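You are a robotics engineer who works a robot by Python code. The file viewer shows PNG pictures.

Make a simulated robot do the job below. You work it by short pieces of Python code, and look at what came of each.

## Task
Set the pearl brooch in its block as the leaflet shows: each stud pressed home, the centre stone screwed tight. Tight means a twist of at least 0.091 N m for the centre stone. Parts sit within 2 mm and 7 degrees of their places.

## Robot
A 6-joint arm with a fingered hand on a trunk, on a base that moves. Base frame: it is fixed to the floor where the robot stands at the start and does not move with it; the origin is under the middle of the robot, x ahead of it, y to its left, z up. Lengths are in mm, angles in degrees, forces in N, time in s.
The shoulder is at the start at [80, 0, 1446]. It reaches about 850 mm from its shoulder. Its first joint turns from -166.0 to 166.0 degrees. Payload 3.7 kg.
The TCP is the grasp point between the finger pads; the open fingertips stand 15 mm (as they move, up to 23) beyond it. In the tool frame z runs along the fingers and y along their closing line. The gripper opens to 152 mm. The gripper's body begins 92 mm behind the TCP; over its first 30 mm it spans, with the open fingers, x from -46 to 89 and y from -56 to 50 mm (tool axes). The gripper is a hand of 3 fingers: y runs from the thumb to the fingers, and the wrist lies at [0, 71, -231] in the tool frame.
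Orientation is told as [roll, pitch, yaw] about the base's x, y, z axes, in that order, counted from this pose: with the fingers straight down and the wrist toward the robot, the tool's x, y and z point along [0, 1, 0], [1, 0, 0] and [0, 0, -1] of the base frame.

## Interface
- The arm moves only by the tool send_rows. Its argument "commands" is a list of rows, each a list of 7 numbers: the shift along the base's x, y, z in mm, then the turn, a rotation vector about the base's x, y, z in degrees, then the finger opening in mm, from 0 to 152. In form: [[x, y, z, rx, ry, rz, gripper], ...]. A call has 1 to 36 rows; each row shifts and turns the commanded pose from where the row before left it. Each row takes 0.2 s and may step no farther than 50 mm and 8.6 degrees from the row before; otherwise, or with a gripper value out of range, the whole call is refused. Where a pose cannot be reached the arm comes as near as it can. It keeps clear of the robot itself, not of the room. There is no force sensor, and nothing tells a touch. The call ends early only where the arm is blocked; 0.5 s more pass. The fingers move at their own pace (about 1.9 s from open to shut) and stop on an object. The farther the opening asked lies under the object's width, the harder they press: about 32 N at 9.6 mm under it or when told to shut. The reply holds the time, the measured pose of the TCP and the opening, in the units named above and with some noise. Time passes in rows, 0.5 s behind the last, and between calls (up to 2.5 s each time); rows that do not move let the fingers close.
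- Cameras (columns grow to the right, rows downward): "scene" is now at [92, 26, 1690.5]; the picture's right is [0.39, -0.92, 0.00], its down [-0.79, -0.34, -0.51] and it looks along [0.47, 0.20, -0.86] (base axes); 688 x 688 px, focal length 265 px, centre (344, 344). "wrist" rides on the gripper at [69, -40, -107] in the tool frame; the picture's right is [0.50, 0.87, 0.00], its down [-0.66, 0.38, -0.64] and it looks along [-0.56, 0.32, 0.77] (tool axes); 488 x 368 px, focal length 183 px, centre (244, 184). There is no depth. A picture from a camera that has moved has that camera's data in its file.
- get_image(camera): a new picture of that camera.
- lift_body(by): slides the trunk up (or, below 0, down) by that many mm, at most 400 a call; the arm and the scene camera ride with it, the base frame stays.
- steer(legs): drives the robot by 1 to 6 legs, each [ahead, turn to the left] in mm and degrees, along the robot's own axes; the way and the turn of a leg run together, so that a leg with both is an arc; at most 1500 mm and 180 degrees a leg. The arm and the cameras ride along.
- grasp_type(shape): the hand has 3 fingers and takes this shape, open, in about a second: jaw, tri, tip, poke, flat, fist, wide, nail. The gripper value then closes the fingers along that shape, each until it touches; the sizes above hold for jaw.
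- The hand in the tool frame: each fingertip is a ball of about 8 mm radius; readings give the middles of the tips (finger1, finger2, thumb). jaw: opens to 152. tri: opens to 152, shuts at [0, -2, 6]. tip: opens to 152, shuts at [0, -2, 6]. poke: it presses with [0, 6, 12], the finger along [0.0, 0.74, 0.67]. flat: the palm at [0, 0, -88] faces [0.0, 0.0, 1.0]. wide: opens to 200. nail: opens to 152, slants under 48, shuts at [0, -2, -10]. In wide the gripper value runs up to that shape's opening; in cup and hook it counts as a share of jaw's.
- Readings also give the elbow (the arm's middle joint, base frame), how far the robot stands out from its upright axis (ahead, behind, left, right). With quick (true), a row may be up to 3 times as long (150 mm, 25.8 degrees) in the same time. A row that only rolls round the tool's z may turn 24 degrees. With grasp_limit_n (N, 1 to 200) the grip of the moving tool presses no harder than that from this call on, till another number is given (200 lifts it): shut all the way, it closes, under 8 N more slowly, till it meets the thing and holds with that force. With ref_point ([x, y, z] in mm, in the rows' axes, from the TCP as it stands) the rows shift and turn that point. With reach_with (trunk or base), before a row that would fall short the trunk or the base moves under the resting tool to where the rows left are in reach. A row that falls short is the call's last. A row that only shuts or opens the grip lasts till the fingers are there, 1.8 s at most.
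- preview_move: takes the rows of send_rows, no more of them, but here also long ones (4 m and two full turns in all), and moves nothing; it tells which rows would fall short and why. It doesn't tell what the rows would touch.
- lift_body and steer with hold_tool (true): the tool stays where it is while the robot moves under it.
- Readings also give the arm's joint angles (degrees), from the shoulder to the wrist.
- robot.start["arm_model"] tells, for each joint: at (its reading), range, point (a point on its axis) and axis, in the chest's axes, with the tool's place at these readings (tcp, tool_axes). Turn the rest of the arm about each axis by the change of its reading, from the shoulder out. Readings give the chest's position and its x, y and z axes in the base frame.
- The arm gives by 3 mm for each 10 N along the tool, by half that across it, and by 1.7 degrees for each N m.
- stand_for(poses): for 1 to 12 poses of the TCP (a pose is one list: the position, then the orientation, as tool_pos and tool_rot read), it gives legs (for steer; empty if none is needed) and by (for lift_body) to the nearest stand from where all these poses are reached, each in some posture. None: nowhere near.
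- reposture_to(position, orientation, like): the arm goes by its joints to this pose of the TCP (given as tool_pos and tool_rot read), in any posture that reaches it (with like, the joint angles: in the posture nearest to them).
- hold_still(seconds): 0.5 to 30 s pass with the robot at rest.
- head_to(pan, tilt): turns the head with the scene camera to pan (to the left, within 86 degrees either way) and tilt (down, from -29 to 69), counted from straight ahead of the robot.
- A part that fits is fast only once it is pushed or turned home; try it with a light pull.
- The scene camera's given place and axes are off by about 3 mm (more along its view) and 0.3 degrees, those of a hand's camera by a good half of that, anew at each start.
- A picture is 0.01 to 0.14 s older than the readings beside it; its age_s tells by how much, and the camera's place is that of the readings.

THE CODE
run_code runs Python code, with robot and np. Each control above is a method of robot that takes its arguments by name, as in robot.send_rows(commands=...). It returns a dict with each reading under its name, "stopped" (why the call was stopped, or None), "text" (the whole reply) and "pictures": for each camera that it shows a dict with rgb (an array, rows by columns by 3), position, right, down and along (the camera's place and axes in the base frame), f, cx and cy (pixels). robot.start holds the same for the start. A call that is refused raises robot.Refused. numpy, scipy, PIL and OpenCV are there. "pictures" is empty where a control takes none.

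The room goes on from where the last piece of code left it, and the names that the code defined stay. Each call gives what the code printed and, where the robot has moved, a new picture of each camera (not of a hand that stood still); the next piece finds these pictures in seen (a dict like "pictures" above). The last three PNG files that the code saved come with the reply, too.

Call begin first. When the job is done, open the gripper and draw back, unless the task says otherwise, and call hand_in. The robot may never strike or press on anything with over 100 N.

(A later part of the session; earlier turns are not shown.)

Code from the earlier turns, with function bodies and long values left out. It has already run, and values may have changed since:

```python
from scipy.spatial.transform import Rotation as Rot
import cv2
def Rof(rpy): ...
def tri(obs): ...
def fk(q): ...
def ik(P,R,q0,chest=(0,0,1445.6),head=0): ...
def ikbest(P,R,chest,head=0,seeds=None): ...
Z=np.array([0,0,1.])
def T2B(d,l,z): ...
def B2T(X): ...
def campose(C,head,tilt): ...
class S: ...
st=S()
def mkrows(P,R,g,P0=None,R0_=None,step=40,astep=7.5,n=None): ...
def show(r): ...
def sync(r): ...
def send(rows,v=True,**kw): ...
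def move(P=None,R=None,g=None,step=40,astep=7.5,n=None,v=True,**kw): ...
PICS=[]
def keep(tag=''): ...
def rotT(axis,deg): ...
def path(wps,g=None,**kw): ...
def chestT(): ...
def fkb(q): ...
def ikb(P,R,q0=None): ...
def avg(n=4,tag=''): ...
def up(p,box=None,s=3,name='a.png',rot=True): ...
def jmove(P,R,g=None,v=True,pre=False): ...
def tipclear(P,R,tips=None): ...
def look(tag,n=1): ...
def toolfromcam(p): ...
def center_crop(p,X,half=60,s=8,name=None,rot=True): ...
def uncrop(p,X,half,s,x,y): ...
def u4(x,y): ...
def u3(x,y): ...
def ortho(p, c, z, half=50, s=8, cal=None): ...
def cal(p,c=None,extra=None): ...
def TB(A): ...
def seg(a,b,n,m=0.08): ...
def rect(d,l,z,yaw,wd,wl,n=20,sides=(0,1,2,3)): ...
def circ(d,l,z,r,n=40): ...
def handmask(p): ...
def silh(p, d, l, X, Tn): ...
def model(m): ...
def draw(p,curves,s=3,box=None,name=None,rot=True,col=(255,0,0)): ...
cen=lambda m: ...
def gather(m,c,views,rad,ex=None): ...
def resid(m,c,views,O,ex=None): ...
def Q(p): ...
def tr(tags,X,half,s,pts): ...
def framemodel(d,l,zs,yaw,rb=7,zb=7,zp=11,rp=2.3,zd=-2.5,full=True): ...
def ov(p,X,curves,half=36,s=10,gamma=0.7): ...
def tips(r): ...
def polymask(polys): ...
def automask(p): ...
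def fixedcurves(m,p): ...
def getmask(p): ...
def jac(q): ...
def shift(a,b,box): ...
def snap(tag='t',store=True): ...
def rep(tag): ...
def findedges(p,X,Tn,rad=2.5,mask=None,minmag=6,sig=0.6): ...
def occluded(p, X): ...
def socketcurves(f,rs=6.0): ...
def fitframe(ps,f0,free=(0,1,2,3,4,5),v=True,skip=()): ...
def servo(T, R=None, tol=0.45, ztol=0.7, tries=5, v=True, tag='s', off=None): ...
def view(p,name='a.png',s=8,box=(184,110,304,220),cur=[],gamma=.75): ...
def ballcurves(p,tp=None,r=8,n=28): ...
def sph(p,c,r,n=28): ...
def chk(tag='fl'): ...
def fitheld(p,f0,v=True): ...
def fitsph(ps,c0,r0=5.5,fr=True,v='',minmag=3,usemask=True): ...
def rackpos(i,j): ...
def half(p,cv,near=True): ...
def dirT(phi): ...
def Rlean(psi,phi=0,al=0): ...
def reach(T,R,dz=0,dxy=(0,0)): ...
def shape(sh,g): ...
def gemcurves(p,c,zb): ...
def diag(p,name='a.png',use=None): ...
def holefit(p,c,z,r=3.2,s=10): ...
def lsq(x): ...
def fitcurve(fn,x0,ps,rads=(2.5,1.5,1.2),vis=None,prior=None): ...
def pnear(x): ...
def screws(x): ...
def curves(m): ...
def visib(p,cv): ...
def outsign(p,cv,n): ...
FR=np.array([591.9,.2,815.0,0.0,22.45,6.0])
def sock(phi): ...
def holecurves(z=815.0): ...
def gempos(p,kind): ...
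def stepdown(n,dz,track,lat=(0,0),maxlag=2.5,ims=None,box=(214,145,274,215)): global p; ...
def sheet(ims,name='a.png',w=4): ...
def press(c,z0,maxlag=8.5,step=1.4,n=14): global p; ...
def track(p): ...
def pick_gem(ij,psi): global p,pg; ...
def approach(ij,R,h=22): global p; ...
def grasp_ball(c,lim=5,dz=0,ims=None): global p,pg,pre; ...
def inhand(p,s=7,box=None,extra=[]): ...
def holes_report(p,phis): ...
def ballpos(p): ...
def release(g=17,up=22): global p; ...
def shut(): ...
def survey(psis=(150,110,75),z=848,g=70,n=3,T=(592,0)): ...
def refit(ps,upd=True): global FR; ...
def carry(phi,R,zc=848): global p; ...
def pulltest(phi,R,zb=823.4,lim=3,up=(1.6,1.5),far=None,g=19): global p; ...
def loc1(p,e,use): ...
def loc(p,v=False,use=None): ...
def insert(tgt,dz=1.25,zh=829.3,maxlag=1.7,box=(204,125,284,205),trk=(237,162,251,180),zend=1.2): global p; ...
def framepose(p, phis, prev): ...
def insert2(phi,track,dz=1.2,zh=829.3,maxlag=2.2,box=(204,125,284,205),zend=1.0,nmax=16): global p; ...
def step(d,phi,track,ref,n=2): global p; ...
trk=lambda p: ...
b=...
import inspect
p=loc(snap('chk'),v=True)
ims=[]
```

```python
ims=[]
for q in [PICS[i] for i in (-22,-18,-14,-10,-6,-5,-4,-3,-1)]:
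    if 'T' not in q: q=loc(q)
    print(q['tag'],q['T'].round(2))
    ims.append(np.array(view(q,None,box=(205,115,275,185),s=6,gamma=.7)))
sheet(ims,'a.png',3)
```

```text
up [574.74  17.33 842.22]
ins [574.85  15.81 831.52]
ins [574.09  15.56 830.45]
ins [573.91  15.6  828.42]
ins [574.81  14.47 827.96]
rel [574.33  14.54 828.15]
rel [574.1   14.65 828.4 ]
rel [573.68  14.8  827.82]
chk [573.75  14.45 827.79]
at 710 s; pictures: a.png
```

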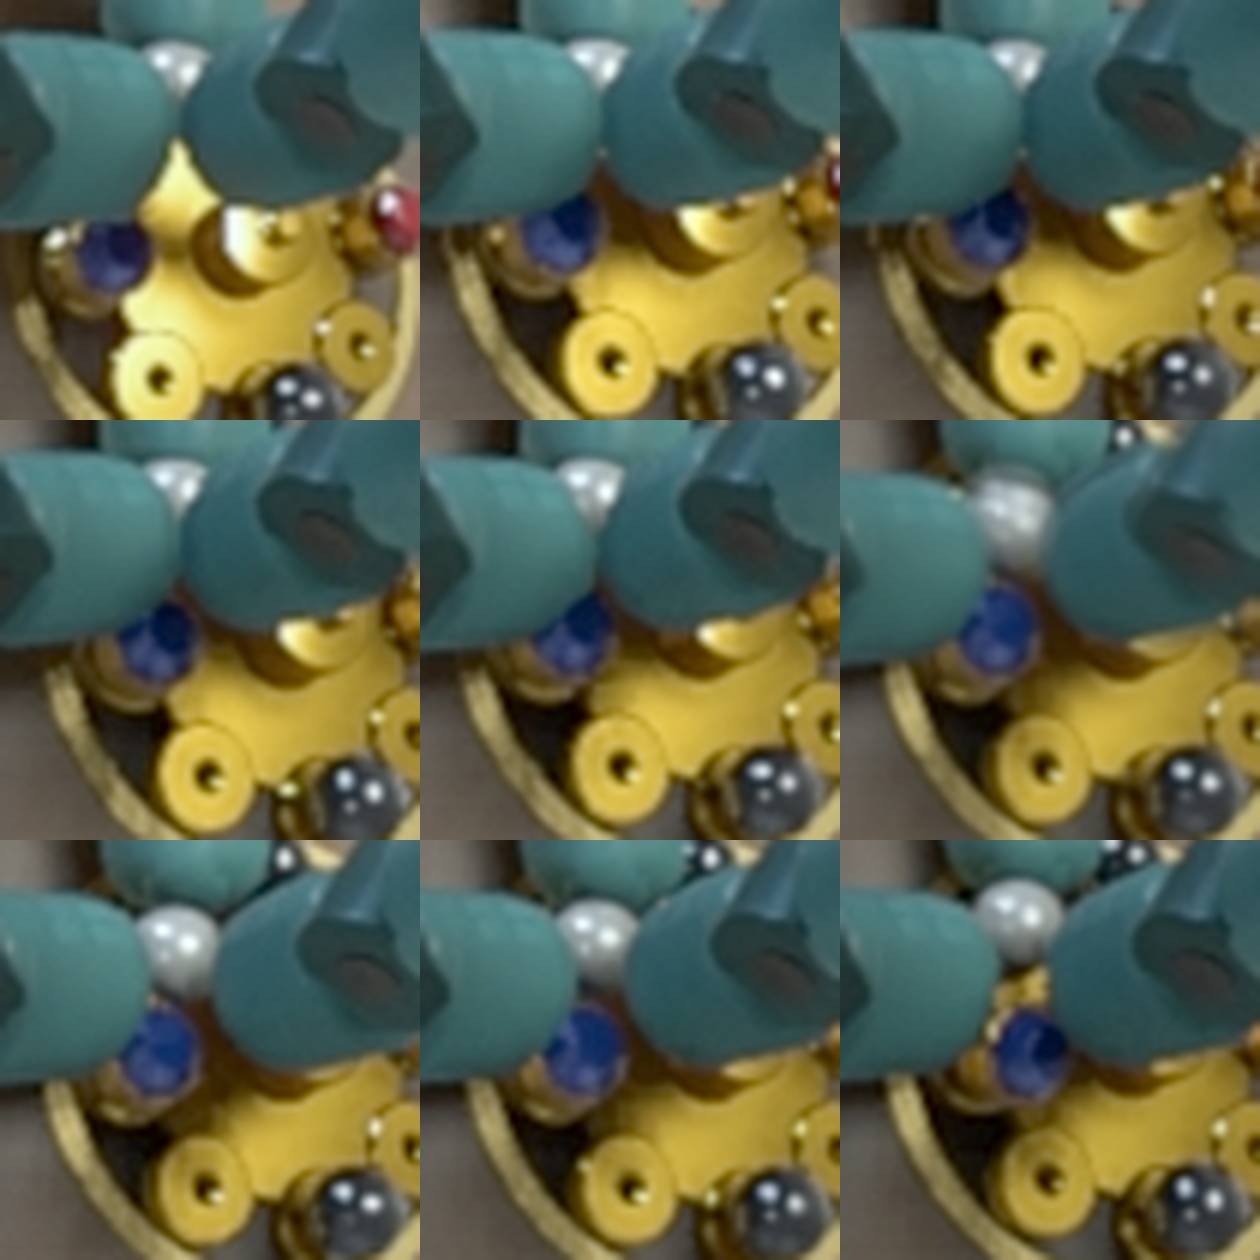

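```python
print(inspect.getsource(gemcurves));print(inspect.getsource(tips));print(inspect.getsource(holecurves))
p=loc(look('chk',4),v=True);print(tips(st.last))
tp=[B2T(np.array(t)) for t in st.last['fingertips']];print(np.round(tp,1), sock(180),sock(135),sock(90))
a=np.array(view(p,None,box=(212,128,272,192),s=10,gamma=.6))
b=np.array(view(p,None,box=(212,128,272,192),s=10,gamma=.6,cur=[circ([*sock(180),815],6),circ([*sock(135),815],6),circ([*sock(225),815],6),circ([*sock(180),822.5],4.8),sph(p,[*sock(135),821.6],5.5)]))
sheet([a,b],'a.png',2)
```

```text
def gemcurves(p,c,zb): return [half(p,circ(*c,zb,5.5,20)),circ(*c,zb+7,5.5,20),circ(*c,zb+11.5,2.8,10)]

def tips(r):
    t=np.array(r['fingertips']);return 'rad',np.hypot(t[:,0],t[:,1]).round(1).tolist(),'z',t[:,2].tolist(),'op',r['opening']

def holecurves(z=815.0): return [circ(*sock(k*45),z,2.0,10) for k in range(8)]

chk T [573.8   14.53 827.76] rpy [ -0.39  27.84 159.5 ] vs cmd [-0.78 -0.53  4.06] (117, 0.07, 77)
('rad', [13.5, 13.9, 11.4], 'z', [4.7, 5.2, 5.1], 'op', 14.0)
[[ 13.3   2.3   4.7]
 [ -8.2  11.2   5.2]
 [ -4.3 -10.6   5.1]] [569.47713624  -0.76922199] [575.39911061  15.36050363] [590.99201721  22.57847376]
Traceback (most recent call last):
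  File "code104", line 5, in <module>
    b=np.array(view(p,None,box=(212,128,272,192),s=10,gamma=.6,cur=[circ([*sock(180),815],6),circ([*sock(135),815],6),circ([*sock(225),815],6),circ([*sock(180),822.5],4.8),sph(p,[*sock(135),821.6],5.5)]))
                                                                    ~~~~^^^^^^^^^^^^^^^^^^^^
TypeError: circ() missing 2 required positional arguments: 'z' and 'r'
at 712 s; pictures: scene, wrist
```

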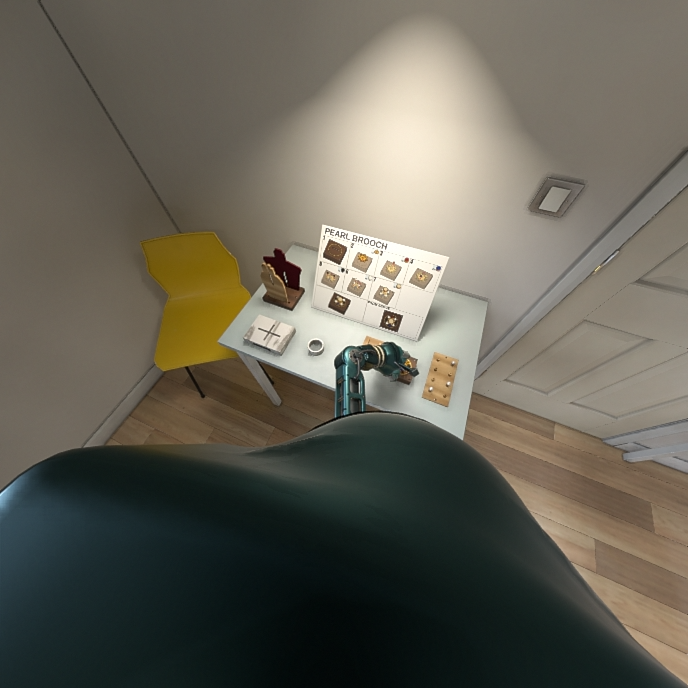

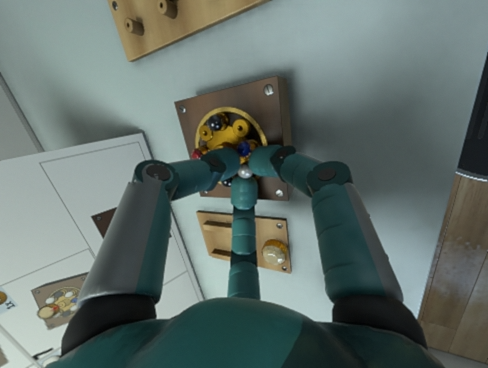

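```python
tp=np.array([B2T(p['P']+p['R']@np.array(t)) for t in st.last['fingertips']]);print(tp.round(1))
a=np.array(view(p,None,box=(212,128,272,192),s=10,gamma=.6))
b=np.array(view(p,None,box=(212,128,272,192),s=10,gamma=.6,cur=[circ(*sock(180),815,6),circ(*sock(135),815,6),circ(*sock(225),815,6),sph(p,[*sock(135),821.6],5.5)]+gemcurves(p,sock(180),815)))
sheet([a,b],'a.png',2)
q=PICS[-4]
b=np.array(view(q,None,box=(212,128,272,192),s=10,gamma=.6,cur=[circ(*sock(180),815,6),circ(*sock(135),815,6),circ(*sock(225),815,6),sph(q,[*sock(135),821.6],5.5)]+gemcurves(q,sock(180),815)))
sheet([np.array(view(q,None,box=(212,128,272,192),s=10,gamma=.6)),b],'b.png',2)
```

```text
[[562.9   9.2 820.1]
 [579.2  25.9 819.9]
 [582.7   5.8 828.6]]
at 712 s; pictures: a.png, b.png
```

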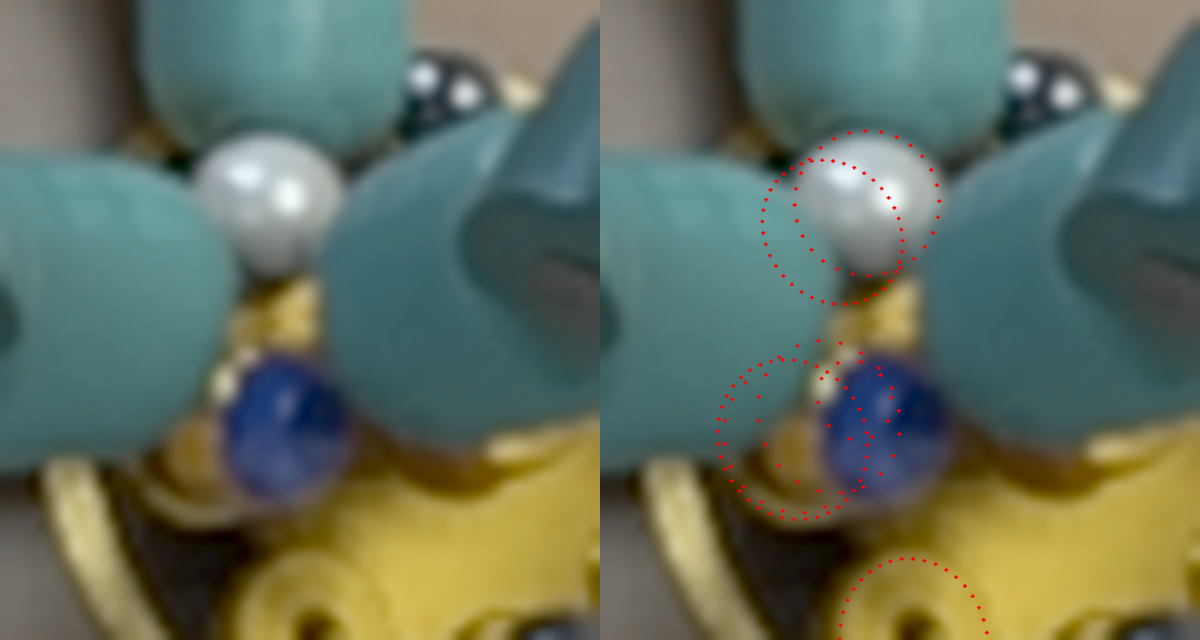

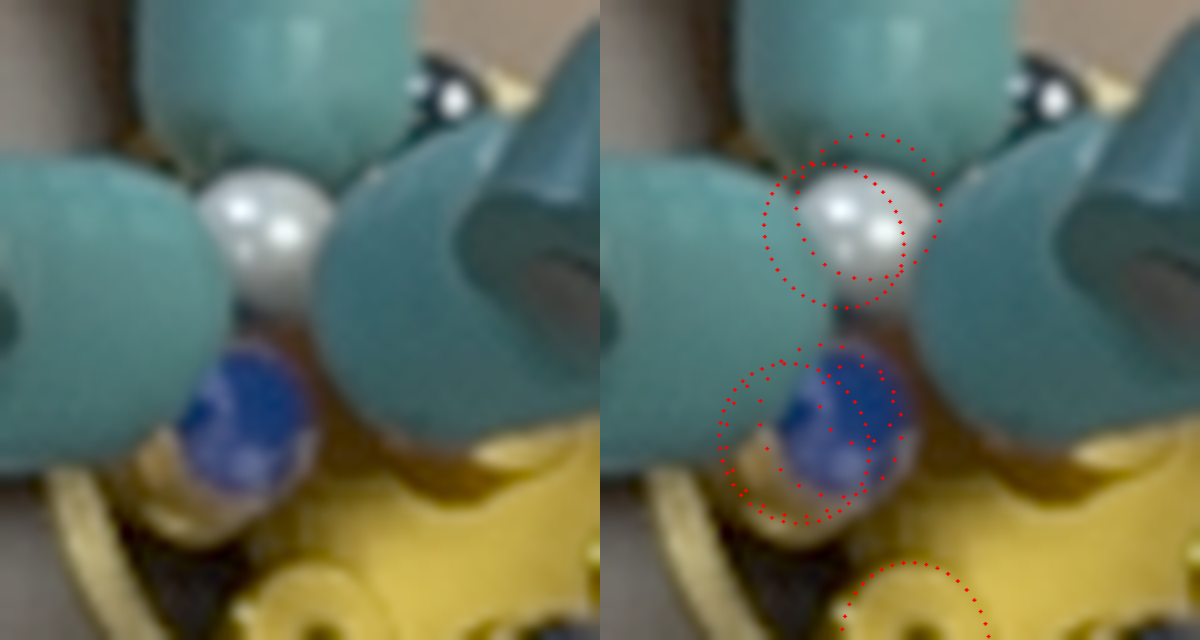

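```python
ims=[]
def chk(d):
    global p
    move(st.P+TB(d),n=3,v=False);p=loc(look('chk',2));tp=np.array([B2T(p['P']+p['R']@np.array(t)) for t in st.last['fingertips']])
    print(p['T'].round(2),'lag',(p['T']-B2T(st.P)).round(2),tips(st.last),tp.round(1).tolist())
    ims.append(np.array(view(p,None,box=(212,128,272,192),s=7,gamma=.6,cur=[circ(*sock(225),815,6)]+gemcurves(p,sock(180),815)[1:2])))
chk([-.3,1.8,.8]);chk([-.5,1.0,1.2])
sheet(ims,'a.png',3)
```

```text
[574.18  15.96 827.88] lag [-0.1  -0.89  3.38] ('rad', [14.1, 13.9, 12.4], 'z', [4.5, 5.2, 5.5], 'op', 13.9) [[562.7, 10.5, 820.3], [579.6, 27.3, 820.0], [584.0, 6.7, 828.8]]
[573.96  16.24 829.13] lag [ 0.18 -1.61  3.42] ('rad', [14.6, 14.9, 15.8], 'z', [5.8, 6.1, 5.7], 'op', 14.3) [[562.7, 9.4, 820.7], [579.6, 28.3, 820.1], [585.7, 4.4, 831.5]]
at 716 s; pictures: scene, wrist, a.png
```

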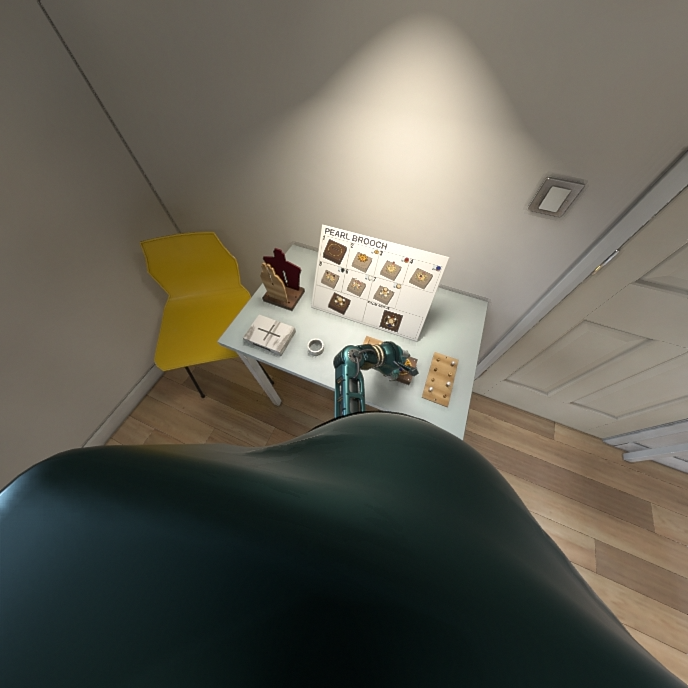

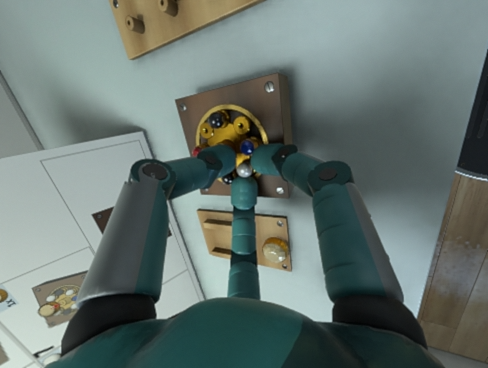

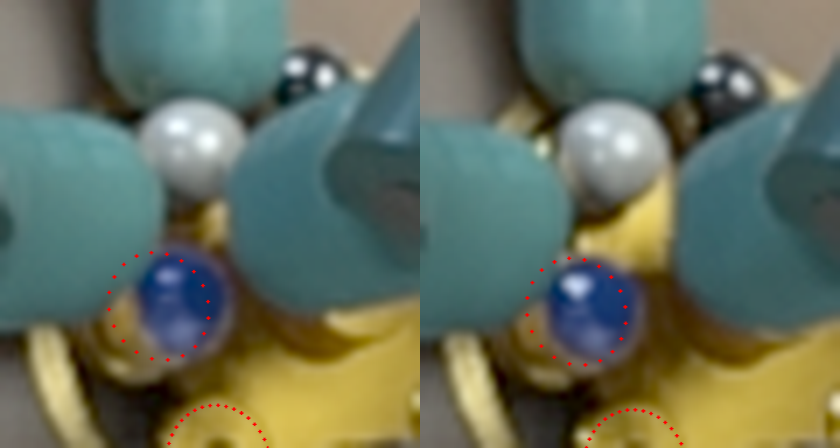

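```python
ims=[]
chk([-.6,.6,1.8]);chk([-.3,.3,2]);chk([0,0,2.5]);chk([0,0,3]);chk([0,0,4]);chk([0,0,8])
sheet(ims,'a.png',3)
```

```text
[573.27  17.05 830.57] lag [ 0.09 -1.4   3.06] ('rad', [15.3, 14.9, 15.8], 'z', [6.3, 6.1, 5.7], 'op', 14.3) [[561.3, 10.4, 821.2], [578.9, 29.2, 821.5], [585.0, 5.3, 832.9]]
[571.72  17.67 832.64] lag [-1.16 -1.08  3.14] ('rad', [15.3, 14.9, 15.8], 'z', [6.3, 6.1, 5.7], 'op', 14.3) [[559.8, 11.0, 823.2], [577.3, 29.8, 823.6], [583.5, 5.9, 835.0]]
[572.9   17.03 834.91] lag [ 0.01 -1.73  2.91] ('rad', [15.3, 14.9, 15.8], 'z', [6.3, 6.1, 5.7], 'op', 14.3) [[560.9, 10.4, 825.5], [578.5, 29.1, 825.9], [584.6, 5.2, 837.2]]
[572.99  17.16 837.48] lag [ 0.11 -1.6   2.48] ('rad', [15.3, 14.9, 15.8], 'z', [6.3, 6.1, 5.7], 'op', 14.3) [[561.0, 10.5, 828.1], [578.6, 29.3, 828.4], [584.7, 5.4, 839.8]]
[572.14  16.95 842.13] lag [-0.74 -1.8   3.13] ('rad', [15.3, 14.9, 15.8], 'z', [6.3, 6.1, 5.7], 'op', 14.3) [[560.2, 10.3, 832.8], [577.7, 29.1, 833.1], [583.9, 5.2, 844.4]]
[572.93  17.34 850.2 ] lag [ 0.05 -1.41  3.2 ] ('rad', [15.3, 14.9, 15.8], 'z', [6.3, 6.1, 5.7], 'op', 14.3) [[561.0, 10.7, 840.8], [578.6, 29.5, 841.2], [584.7, 5.5, 852.5]]
at 727 s; pictures: scene, wrist, a.png
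```

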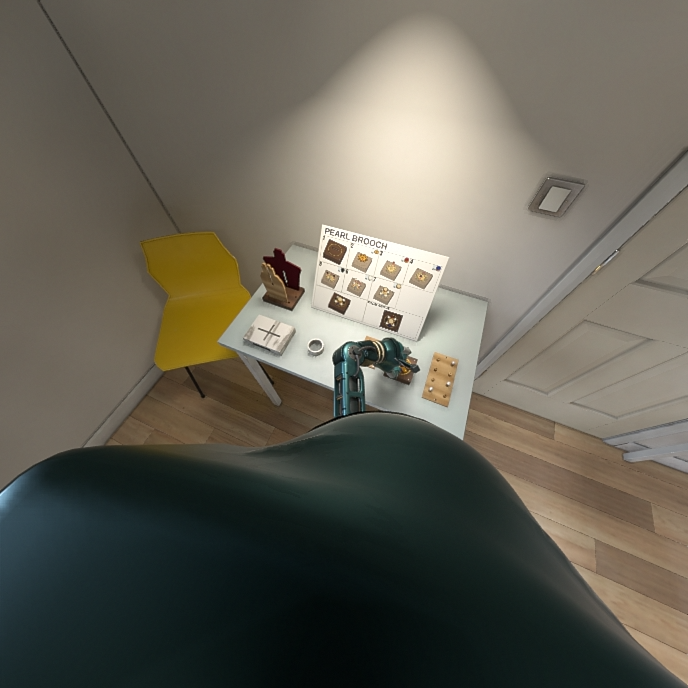

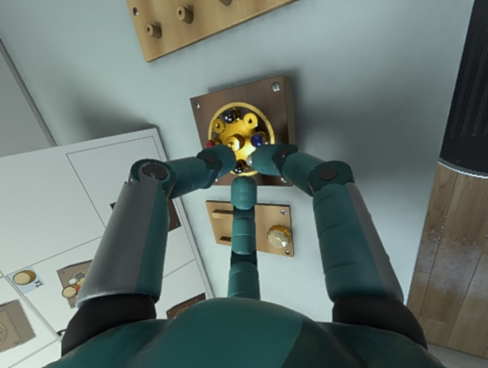

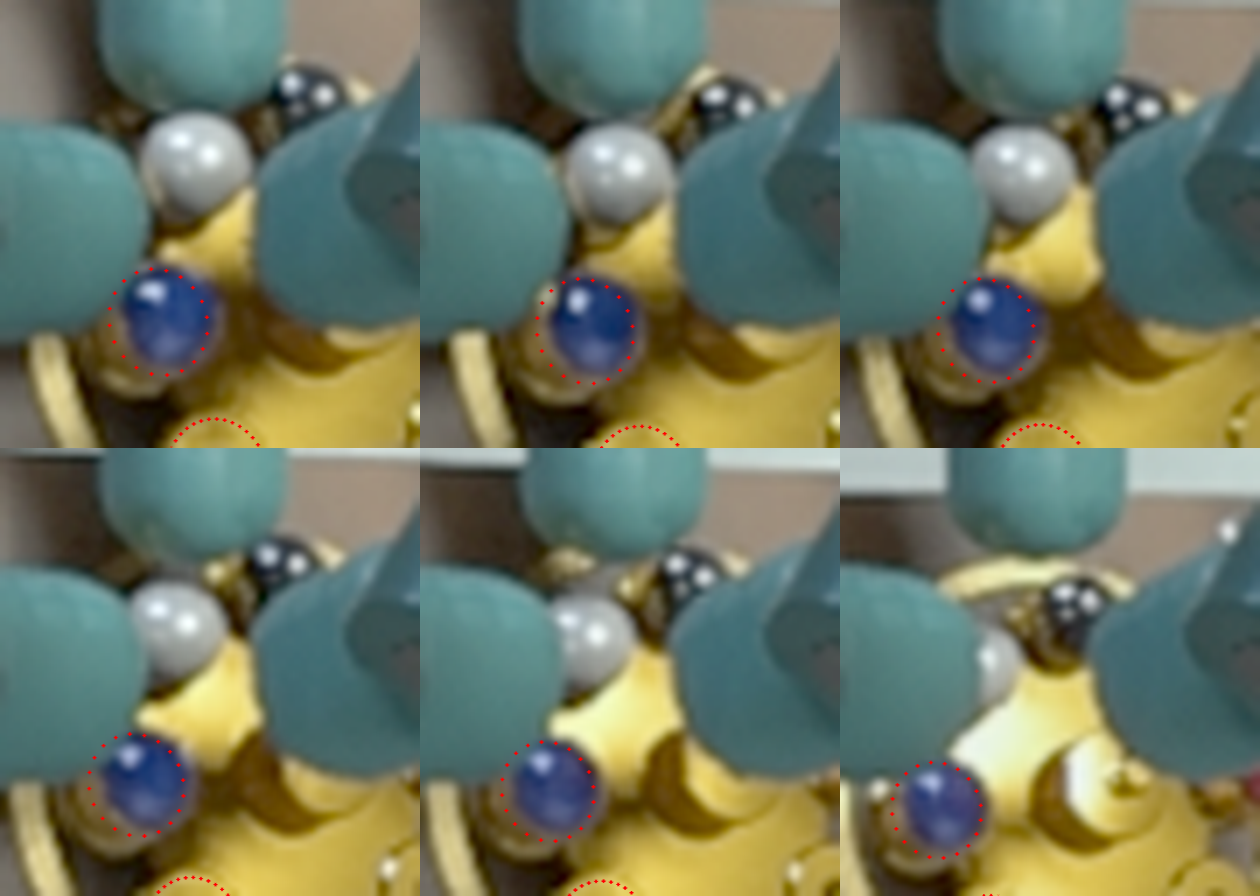

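```python
move(st.P+Z*8,v=False)
DONE=[0,180,90,270,135]
ps=survey(psis=(150,110,75),z=850)
refit(ps)
for a in (90,135,270): 
    x=fitsph(ps,[*sock(a),821.6],5.5,fr=False,v=str(a));print('   off',(x[:2]-sock(a)).round(2))
ims=[ov(q,[592,0,817],holecurves()+gemcurves(q,sock(180),815)+gemcurves(q,sock(0),815)+[sph(q,[*sock(a),821.6],5.5) for a in (90,135,270)],half=44,s=7) for q in ps]
ims+=[ov(q,[592,0,817],[],half=44,s=7) for q in ps]
sheet(ims,'a.png',3)
```

```text
frame [592.97   0.24 815.05   0.02  22.6    6.05] 134 0.23
  holes [(315, [0.36, -0.89]), (315, [0.57, -0.72])]
  frame [593.02   0.09  -0.13]
90 [592.48  22.4  821.4    5.5 ] 78 0.16
   off [-0.59 -0.14]
135 [576.81  15.68 822.24   5.5 ] 67 0.11
   off [-0.37 -0.33]
270 [592.74 -22.45 820.98   5.5 ] 77 0.09
   off [-0.23 -0.1 ]
at 738 s; pictures: scene, wrist, a.png
```

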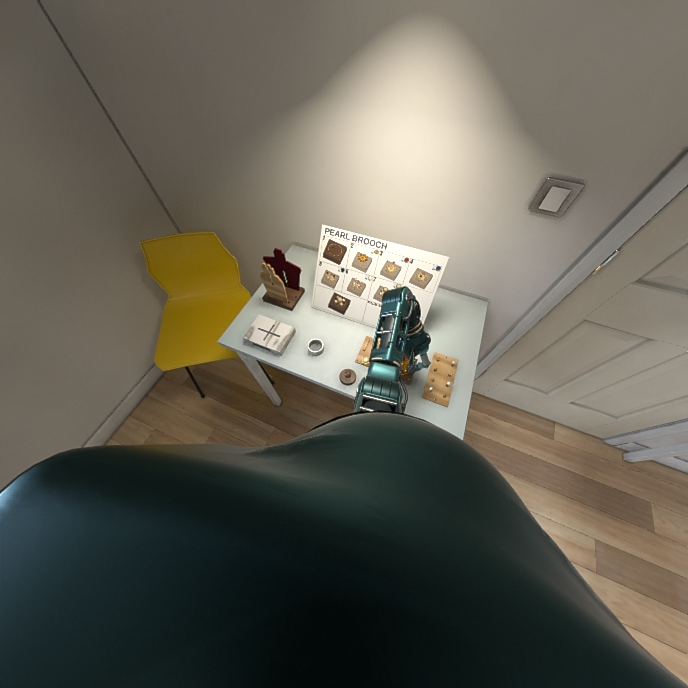

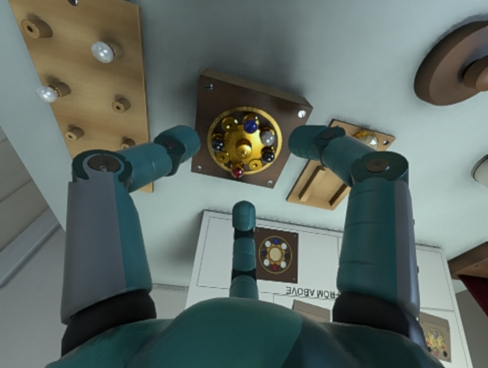

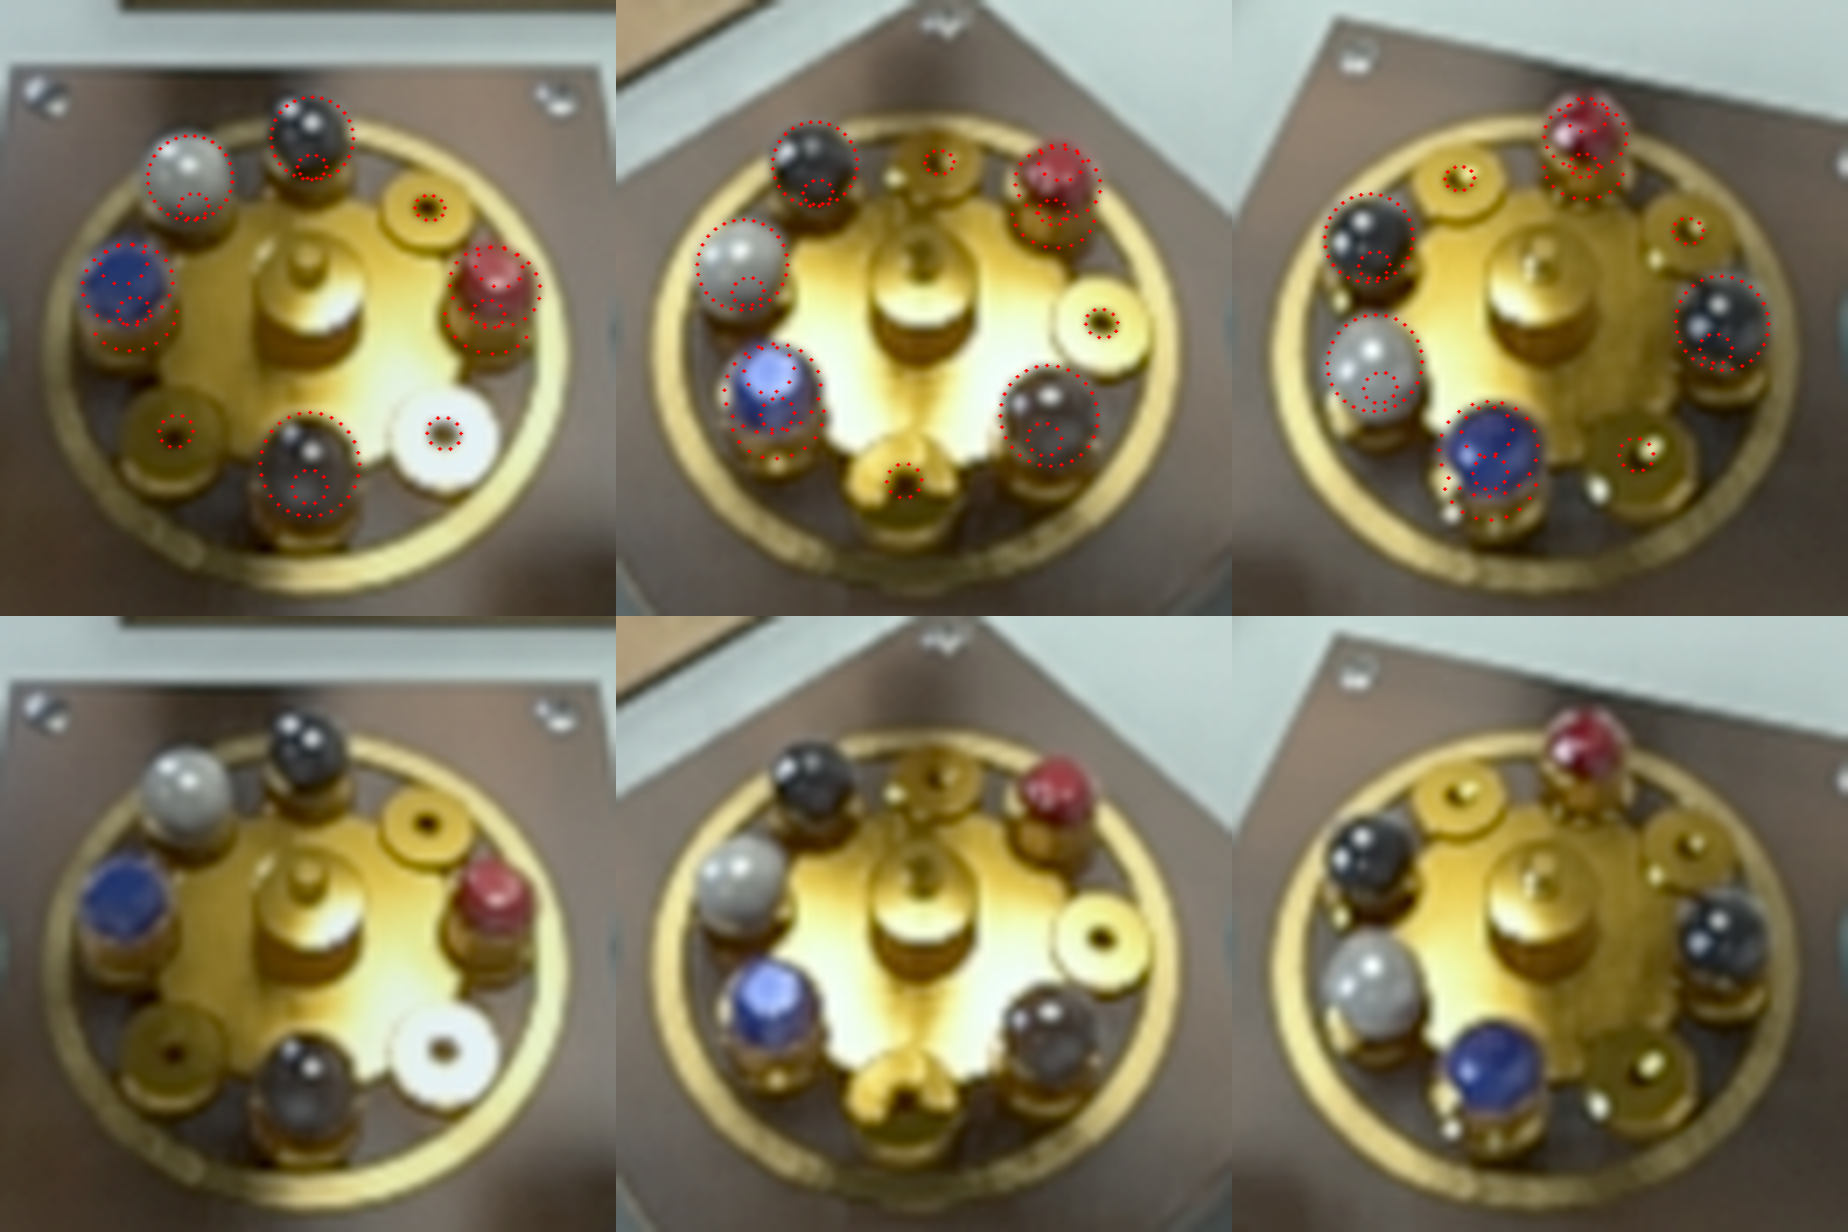

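```python
FR[[0,1,3]]=[592.75,0.0,0.0]
move(T2B(573,2,862),Rlean(68),v=False);shut();print(tips(st.last))
lg=press(sock(180),843,maxlag=11.5,n=16)
sheet([np.array(view(q,None,box=(204,120,284,200),s=4,gamma=.7)) for q in lg[-8:]],'a.png',4)
```

```text
('rad', [5.4, 6.1, 6.0], 'z', [6.5, 6.2, 5.4], 'op', 0.0)
Traceback (most recent call last):
  File "code109", line 3, in <module>
    lg=press(sock(180),843,maxlag=11.5,n=16)
  File "code64", line 8, in press
    p=servo([*c,z0+1],tol=.6,ztol=1.5,v=False);l0=p['T'][2]-B2T(st.P)[2];print('start',p['T'].round(1),'lag0',l0.round(1));log=[]
  File "code36", line 12, in servo
    assert np.linalg.norm(e)<6
           ^^^^^^^^^^^^^^^^^^^
AssertionError
at 744 s; pictures: scene, wrist
```

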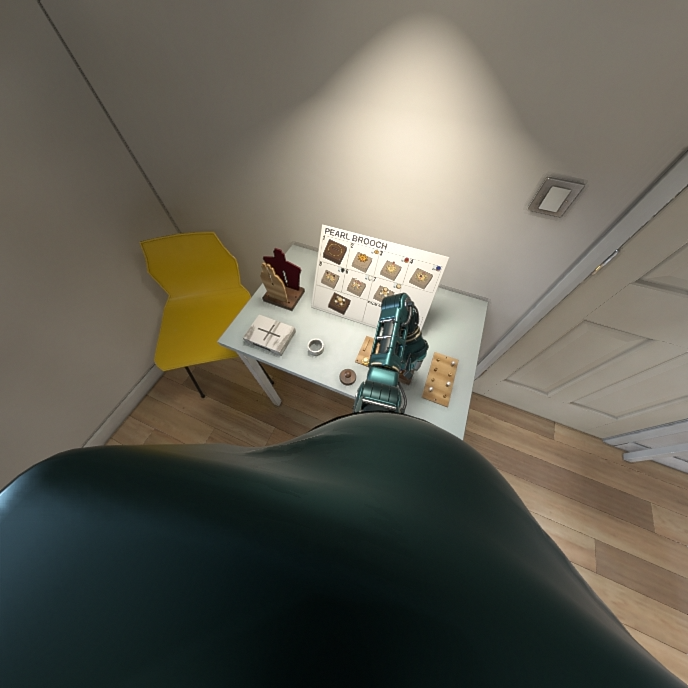

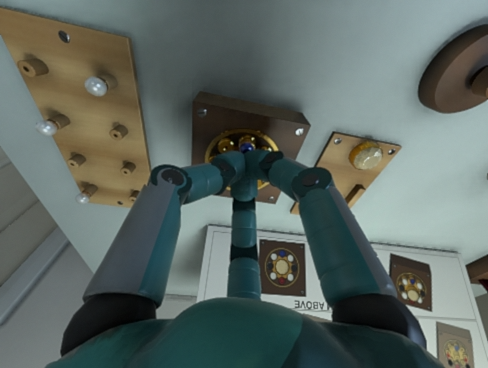

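```python
print(B2T(st.P),B2T(np.array(st.last['tool_pos'])),st.last['tool_rot'])
for q in PICS[-3:]: print(q['tag'],q['T'],q['fit'],B2T(q['cmdP']))
p=loc(look('t',2),v=True)
print(st.last['text'])
```

```text
[571.5   1.2 843. ] [581.52300011  -0.78124311 840.5       ] [0.0, 0.0, 94.5]
sv [593.4498894    0.43419409 852.91928356] (200, 0.07, 133) [593.5   2.  850. ]
sv [593.07529566   0.08299779 853.39804531] (194, 0.08, 128) [593.5   2.  850. ]
s [580.79247841  -0.88091715 839.72271335] (133, 0.08, 87) [571.5   1.2 843. ]
t T [580.76  -1.   839.73] rpy [-0.24 -0.1  94.51] vs cmd [ 9.26 -2.2  -3.27] (133, 0.09, 88)
time_s: 744.8
tool_pos: [535.7, 226.4, 840.5]
tool_rot: [0.0, -0.1, 94.5]
opening: 0.0
shape: jaw
fingertips: [[4.3, 3.3, 6.5], [-5.2, 3.1, 6.2], [0.1, -6.0, 5.4]]
joint angles: [-8.3, 28.6, 0.0, 68.0, -38.2, -111.9, -73.0]
elbow: [304.2, 157.6, 1072.7]
trunk travel left (down, up): [-717.0, 123.0]
robot x, y, heading: [61.7, 25.5, 23.2]
stands out: [577.0, 268.0, 304.0, 304.0]
chest position: [64.8, 28.4, 1357.9]
chest axes: [[0.9205, 0.3907, 0.0001], [-0.3907, 0.9205, 0.0], [-0.0001, 0.0, 1.0]]
head pan, tilt: [22.9, 59.5]
at 745 s; pictures: scene, wrist
```

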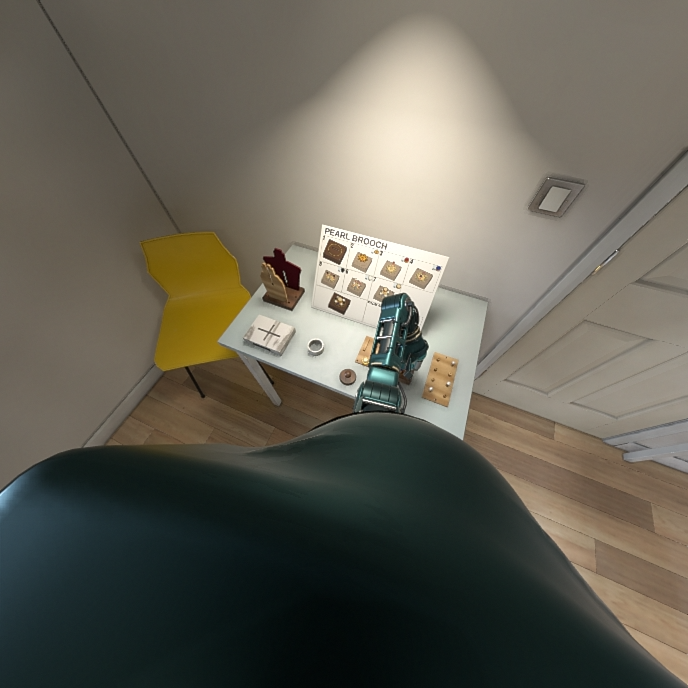

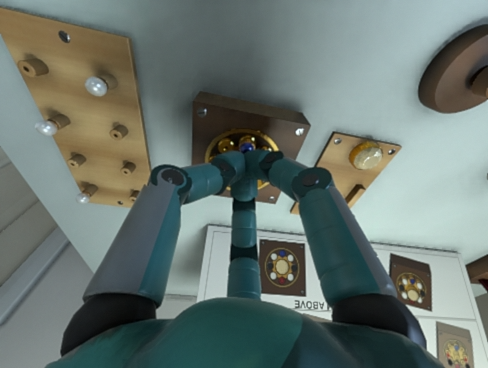

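```python
print([ (j['range']) for j in robot.start['arm_model']['joints']] if 'joints' in robot.start['arm_model'] else robot.start['arm_model'])
sync(st.last)
rows=mkrows(st.P+Z*20+TB([3,0,0]),Rlean(82),0,n=4)
print(robot.preview_move(commands=rows)['text'])
```

```text
{'at': [10.59, 49.49, 0.0, 26.35, -7.5, -115.17, -11.36], 'range': [[-164.0, 164.0], [-66.0, 124.0], [0.0, 0.0], [2.0, 147.0], [-164.0, 164.0], [-115.0, 55.0], [-172.0, 172.0]], 'point': [[79.9, 0.1, 98.3], [79.9, 0.0, 0.1], [156.5, -14.3, -66.4], [357.4, -51.8, -195.0], [428.8, -65.2, -249.4], [598.4, -96.9, -292.9], [553.4, -96.9, -346.6]], 'axis': [[0.0, 0.0, -1.0], [-0.1838, -0.983, 0.0], [0.0, 0.0, 0.0], [-0.1838, -0.983, 0.0], [0.9531, -0.1782, -0.2446], [-0.1508, -0.9804, 0.1266], [-0.6427, 0.0, -0.7661]], 'slides': [False, False, False, False, False, False, False], 'tcp': [527.7, -96.9, -523.5], 'tool_axes': [[0.0, 1.0, 0.0], [1.0, 0.0, 0.0001], [0.0001, 0.0, -1.0]]}
every row is in reach
fingertips at the last pose, as now bent (base frame): [[534.0, 230.0, 853.0], [543.0, 232.0, 853.0], [541.0, 222.0, 854.0]]
at 745 s; pictures: scene, wrist
```

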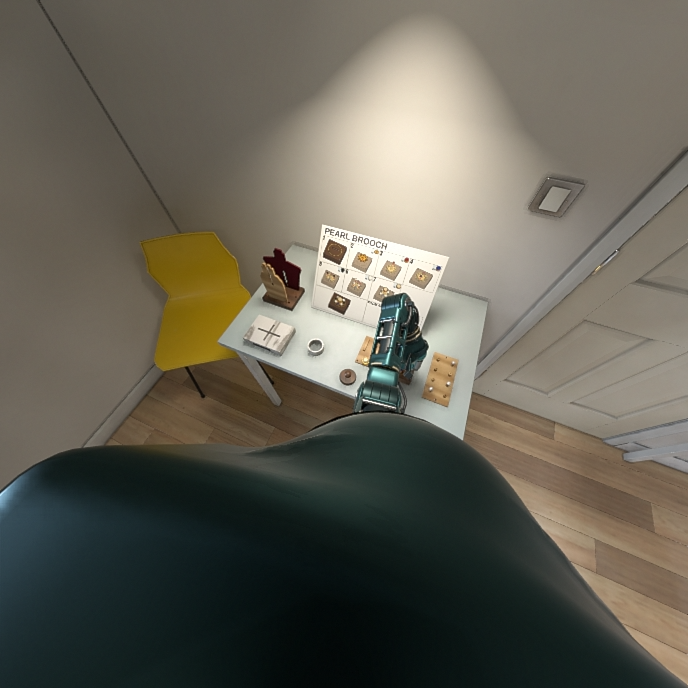

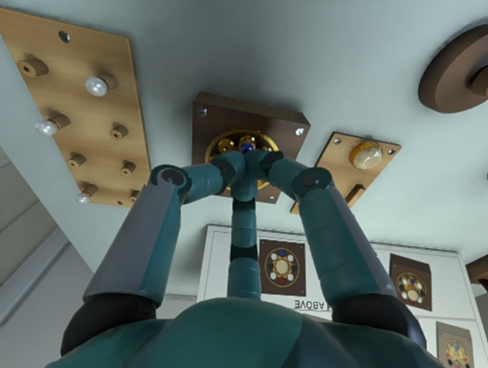

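```python
def send(rows,v=True,**kw):
    for i in range(0,len(rows),36):
        ch_=rows[i:i+36]
        if np.abs(np.array(ch_)[:,:6]).max()>0:
            t=robot.preview_move(commands=ch_)['text']
            if 'every row is in reach' not in t: print(t);raise RuntimeError('unreachable')
        r=robot.send_rows(commands=ch_,**kw); st.last=r
        for w in ch_:
            st.P=st.P+np.array(w[:3]); st.R=Rot.from_rotvec(w[3:6],degrees=True).as_matrix()@st.R; st.g=w[6]
        if r['stopped']:
            print('STOPPED',r['text']); sync(r); raise RuntimeError('stopped')
    if v: show(r); print('   err',(np.array(r['tool_pos'])-st.P).round(1),Rot.from_matrix(Rof(r['tool_rot'])@st.R.T).as_rotvec(degrees=True).round(2))
    return r
move(st.P+Z*20+TB([3,0,0]),Rlean(78),n=4)
move(T2B(575,1,862),Rlean(168))
p=loc(snap('t'),v=True);print(st.last['joint angles'] if 'joint angles' in st.last else st.last['text'])
```

```text
t 746.0 pos [538.3, 227.4, 859.2] rot [-0.1, -0.1, 101.1] open 0.0 q [-8.6, 27.8, 0.0, 73.6, -40.4, -111.8, -81.5] chestz 1357.9 stop None
   err [-0.2 -0.2 -1.3] [ 0.12 -0.08  0.1 ]
t 748.8 pos [528.9, 224.6, 861.0] rot [0.3, 0.0, -168.7] open 0.0 q [-2.6, 11.0, 0.0, 100.1, -9.8, -72.2, -166.1] chestz 1357.9 stop None
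   err [ 0. -1. -1.] [-0.29 -0.06  0.3 ]
t T [574.46   0.86 860.46] rpy [   0.2    -0.06 -168.88] vs cmd [-0.54 -0.14 -1.54] (150, 0.11, 95)
[-2.6, 11.0, 0.0, 100.1, -9.8, -72.2, -166.1]
at 749 s; pictures: scene, wrist
```

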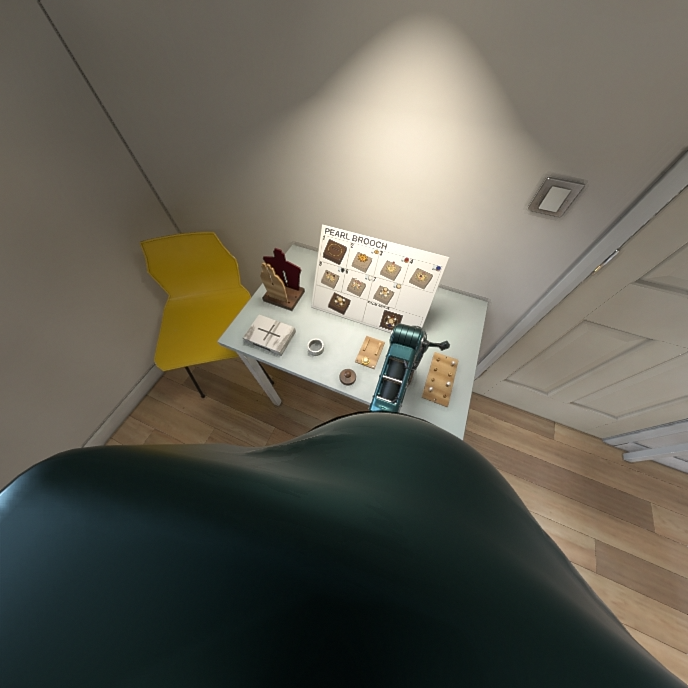

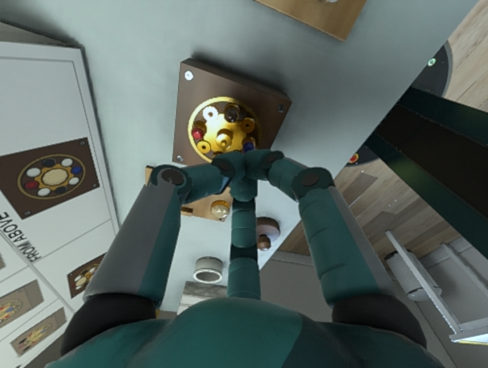

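```python
def rezero():
    p=loc(look('z',2));st.P=p['P']+TB([1.5,2,-2.5]);st.R=Rot.from_rotvec(Rot.from_matrix(st.R).as_rotvec()).as_matrix();return p
rezero()
def press(c,z0=842,F=28,step=1.4,n=18,v=True):
    global p
    move(T2B(c[0]+1.5,c[1]+2,z0+6),v=False,step=15);move(T2B(c[0]+1.5,c[1]+2,z0),v=False,n=2)
    p=servo([*c,z0+1.5],tol=.6,ztol=1.5,v=False);l0=[p['T'][2]-B2T(st.P)[2]];print('start',p['T'].round(1),'lag0',l0[0].round(1));log=[]
    for k in range(n):
        r=move(st.P-Z*step,n=2,v=False);p=loc(snap('press'));lag=p['T'][2]-B2T(st.P)[2]
        if p['T'][2]>839.5: l0.append(lag)
        f=(lag-np.median(l0))/.3
        if v: print('  ',p['T'].round(2),'F',f.round(1),tips(r)[1:],p['fit'])
        log.append(p)
        if f>F: break
    st.last=robot.hold_still(seconds=.8);p=loc(snap('press'));print('   held',p['T'].round(2),'F',f.round(1))
    move(st.P+Z*(lag+12),n=6,v=False);return log
lg=press(sock(180),842,F=28)
sheet([np.array(view(q,None,box=(204,120,284,200),s=4,gamma=.7)) for q in lg[-8:]],'a.png',4)
```

```text
start [570.2   0.1 842.9] lag0 3.3
   [570.15   0.22 841.65] F 0.2 ([5.4, 6.1, 6.0], 'z', [6.5, 6.2, 5.4], 'op', 0.0) (138, 0.09, 78)
   [570.21   0.1  840.57] F 1.1 ([5.4, 6.1, 6.0], 'z', [6.5, 6.2, 5.4], 'op', 0.0) (136, 0.11, 77)
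   [570.4    0.19 839.54] F 1.7 ([5.4, 6.1, 6.0], 'z', [6.5, 6.2, 5.4], 'op', 0.0) (133, 0.11, 77)
   [570.3   -0.06 838.19] F 1.9 ([5.4, 6.1, 6.0], 'z', [6.5, 6.2, 5.4], 'op', 0.0) (132, 0.1, 77)
   [570.19   0.14 837.68] F 4.9 ([6.9, 7.0, 7.9], 'z', [5.9, 6.8, 5.8], 'op', 0.0) (131, 0.1, 74)
   [570.2    0.1  837.61] F 9.3 ([6.9, 7.0, 7.9], 'z', [5.9, 6.8, 5.8], 'op', 0.0) (130, 0.1, 74)
   [570.     0.04 837.5 ] F 13.6 ([6.9, 7.0, 7.9], 'z', [5.9, 6.8, 5.8], 'op', 0.0) (136, 0.09, 77)
   [570.04   0.01 837.4 ] F 18.0 ([6.9, 7.0, 7.9], 'z', [5.9, 6.8, 5.8], 'op', 0.0) (136, 0.09, 78)
   [570.     0.04 837.34] F 22.4 ([6.9, 7.0, 7.9], 'z', [5.9, 6.8, 5.8], 'op', 0.0) (137, 0.1, 79)
   [570.05   0.01 837.21] F 26.7 ([6.9, 7.0, 7.9], 'z', [5.9, 6.8, 5.8], 'op', 0.0) (133, 0.1, 76)
   [570.06  -0.13 837.29] F 31.6 ([6.9, 7.0, 7.9], 'z', [5.9, 6.8, 5.8], 'op', 0.0) (134, 0.09, 78)
   held [570.09  -0.1  837.26] F 31.6
at 762 s; pictures: scene, wrist, a.png
```

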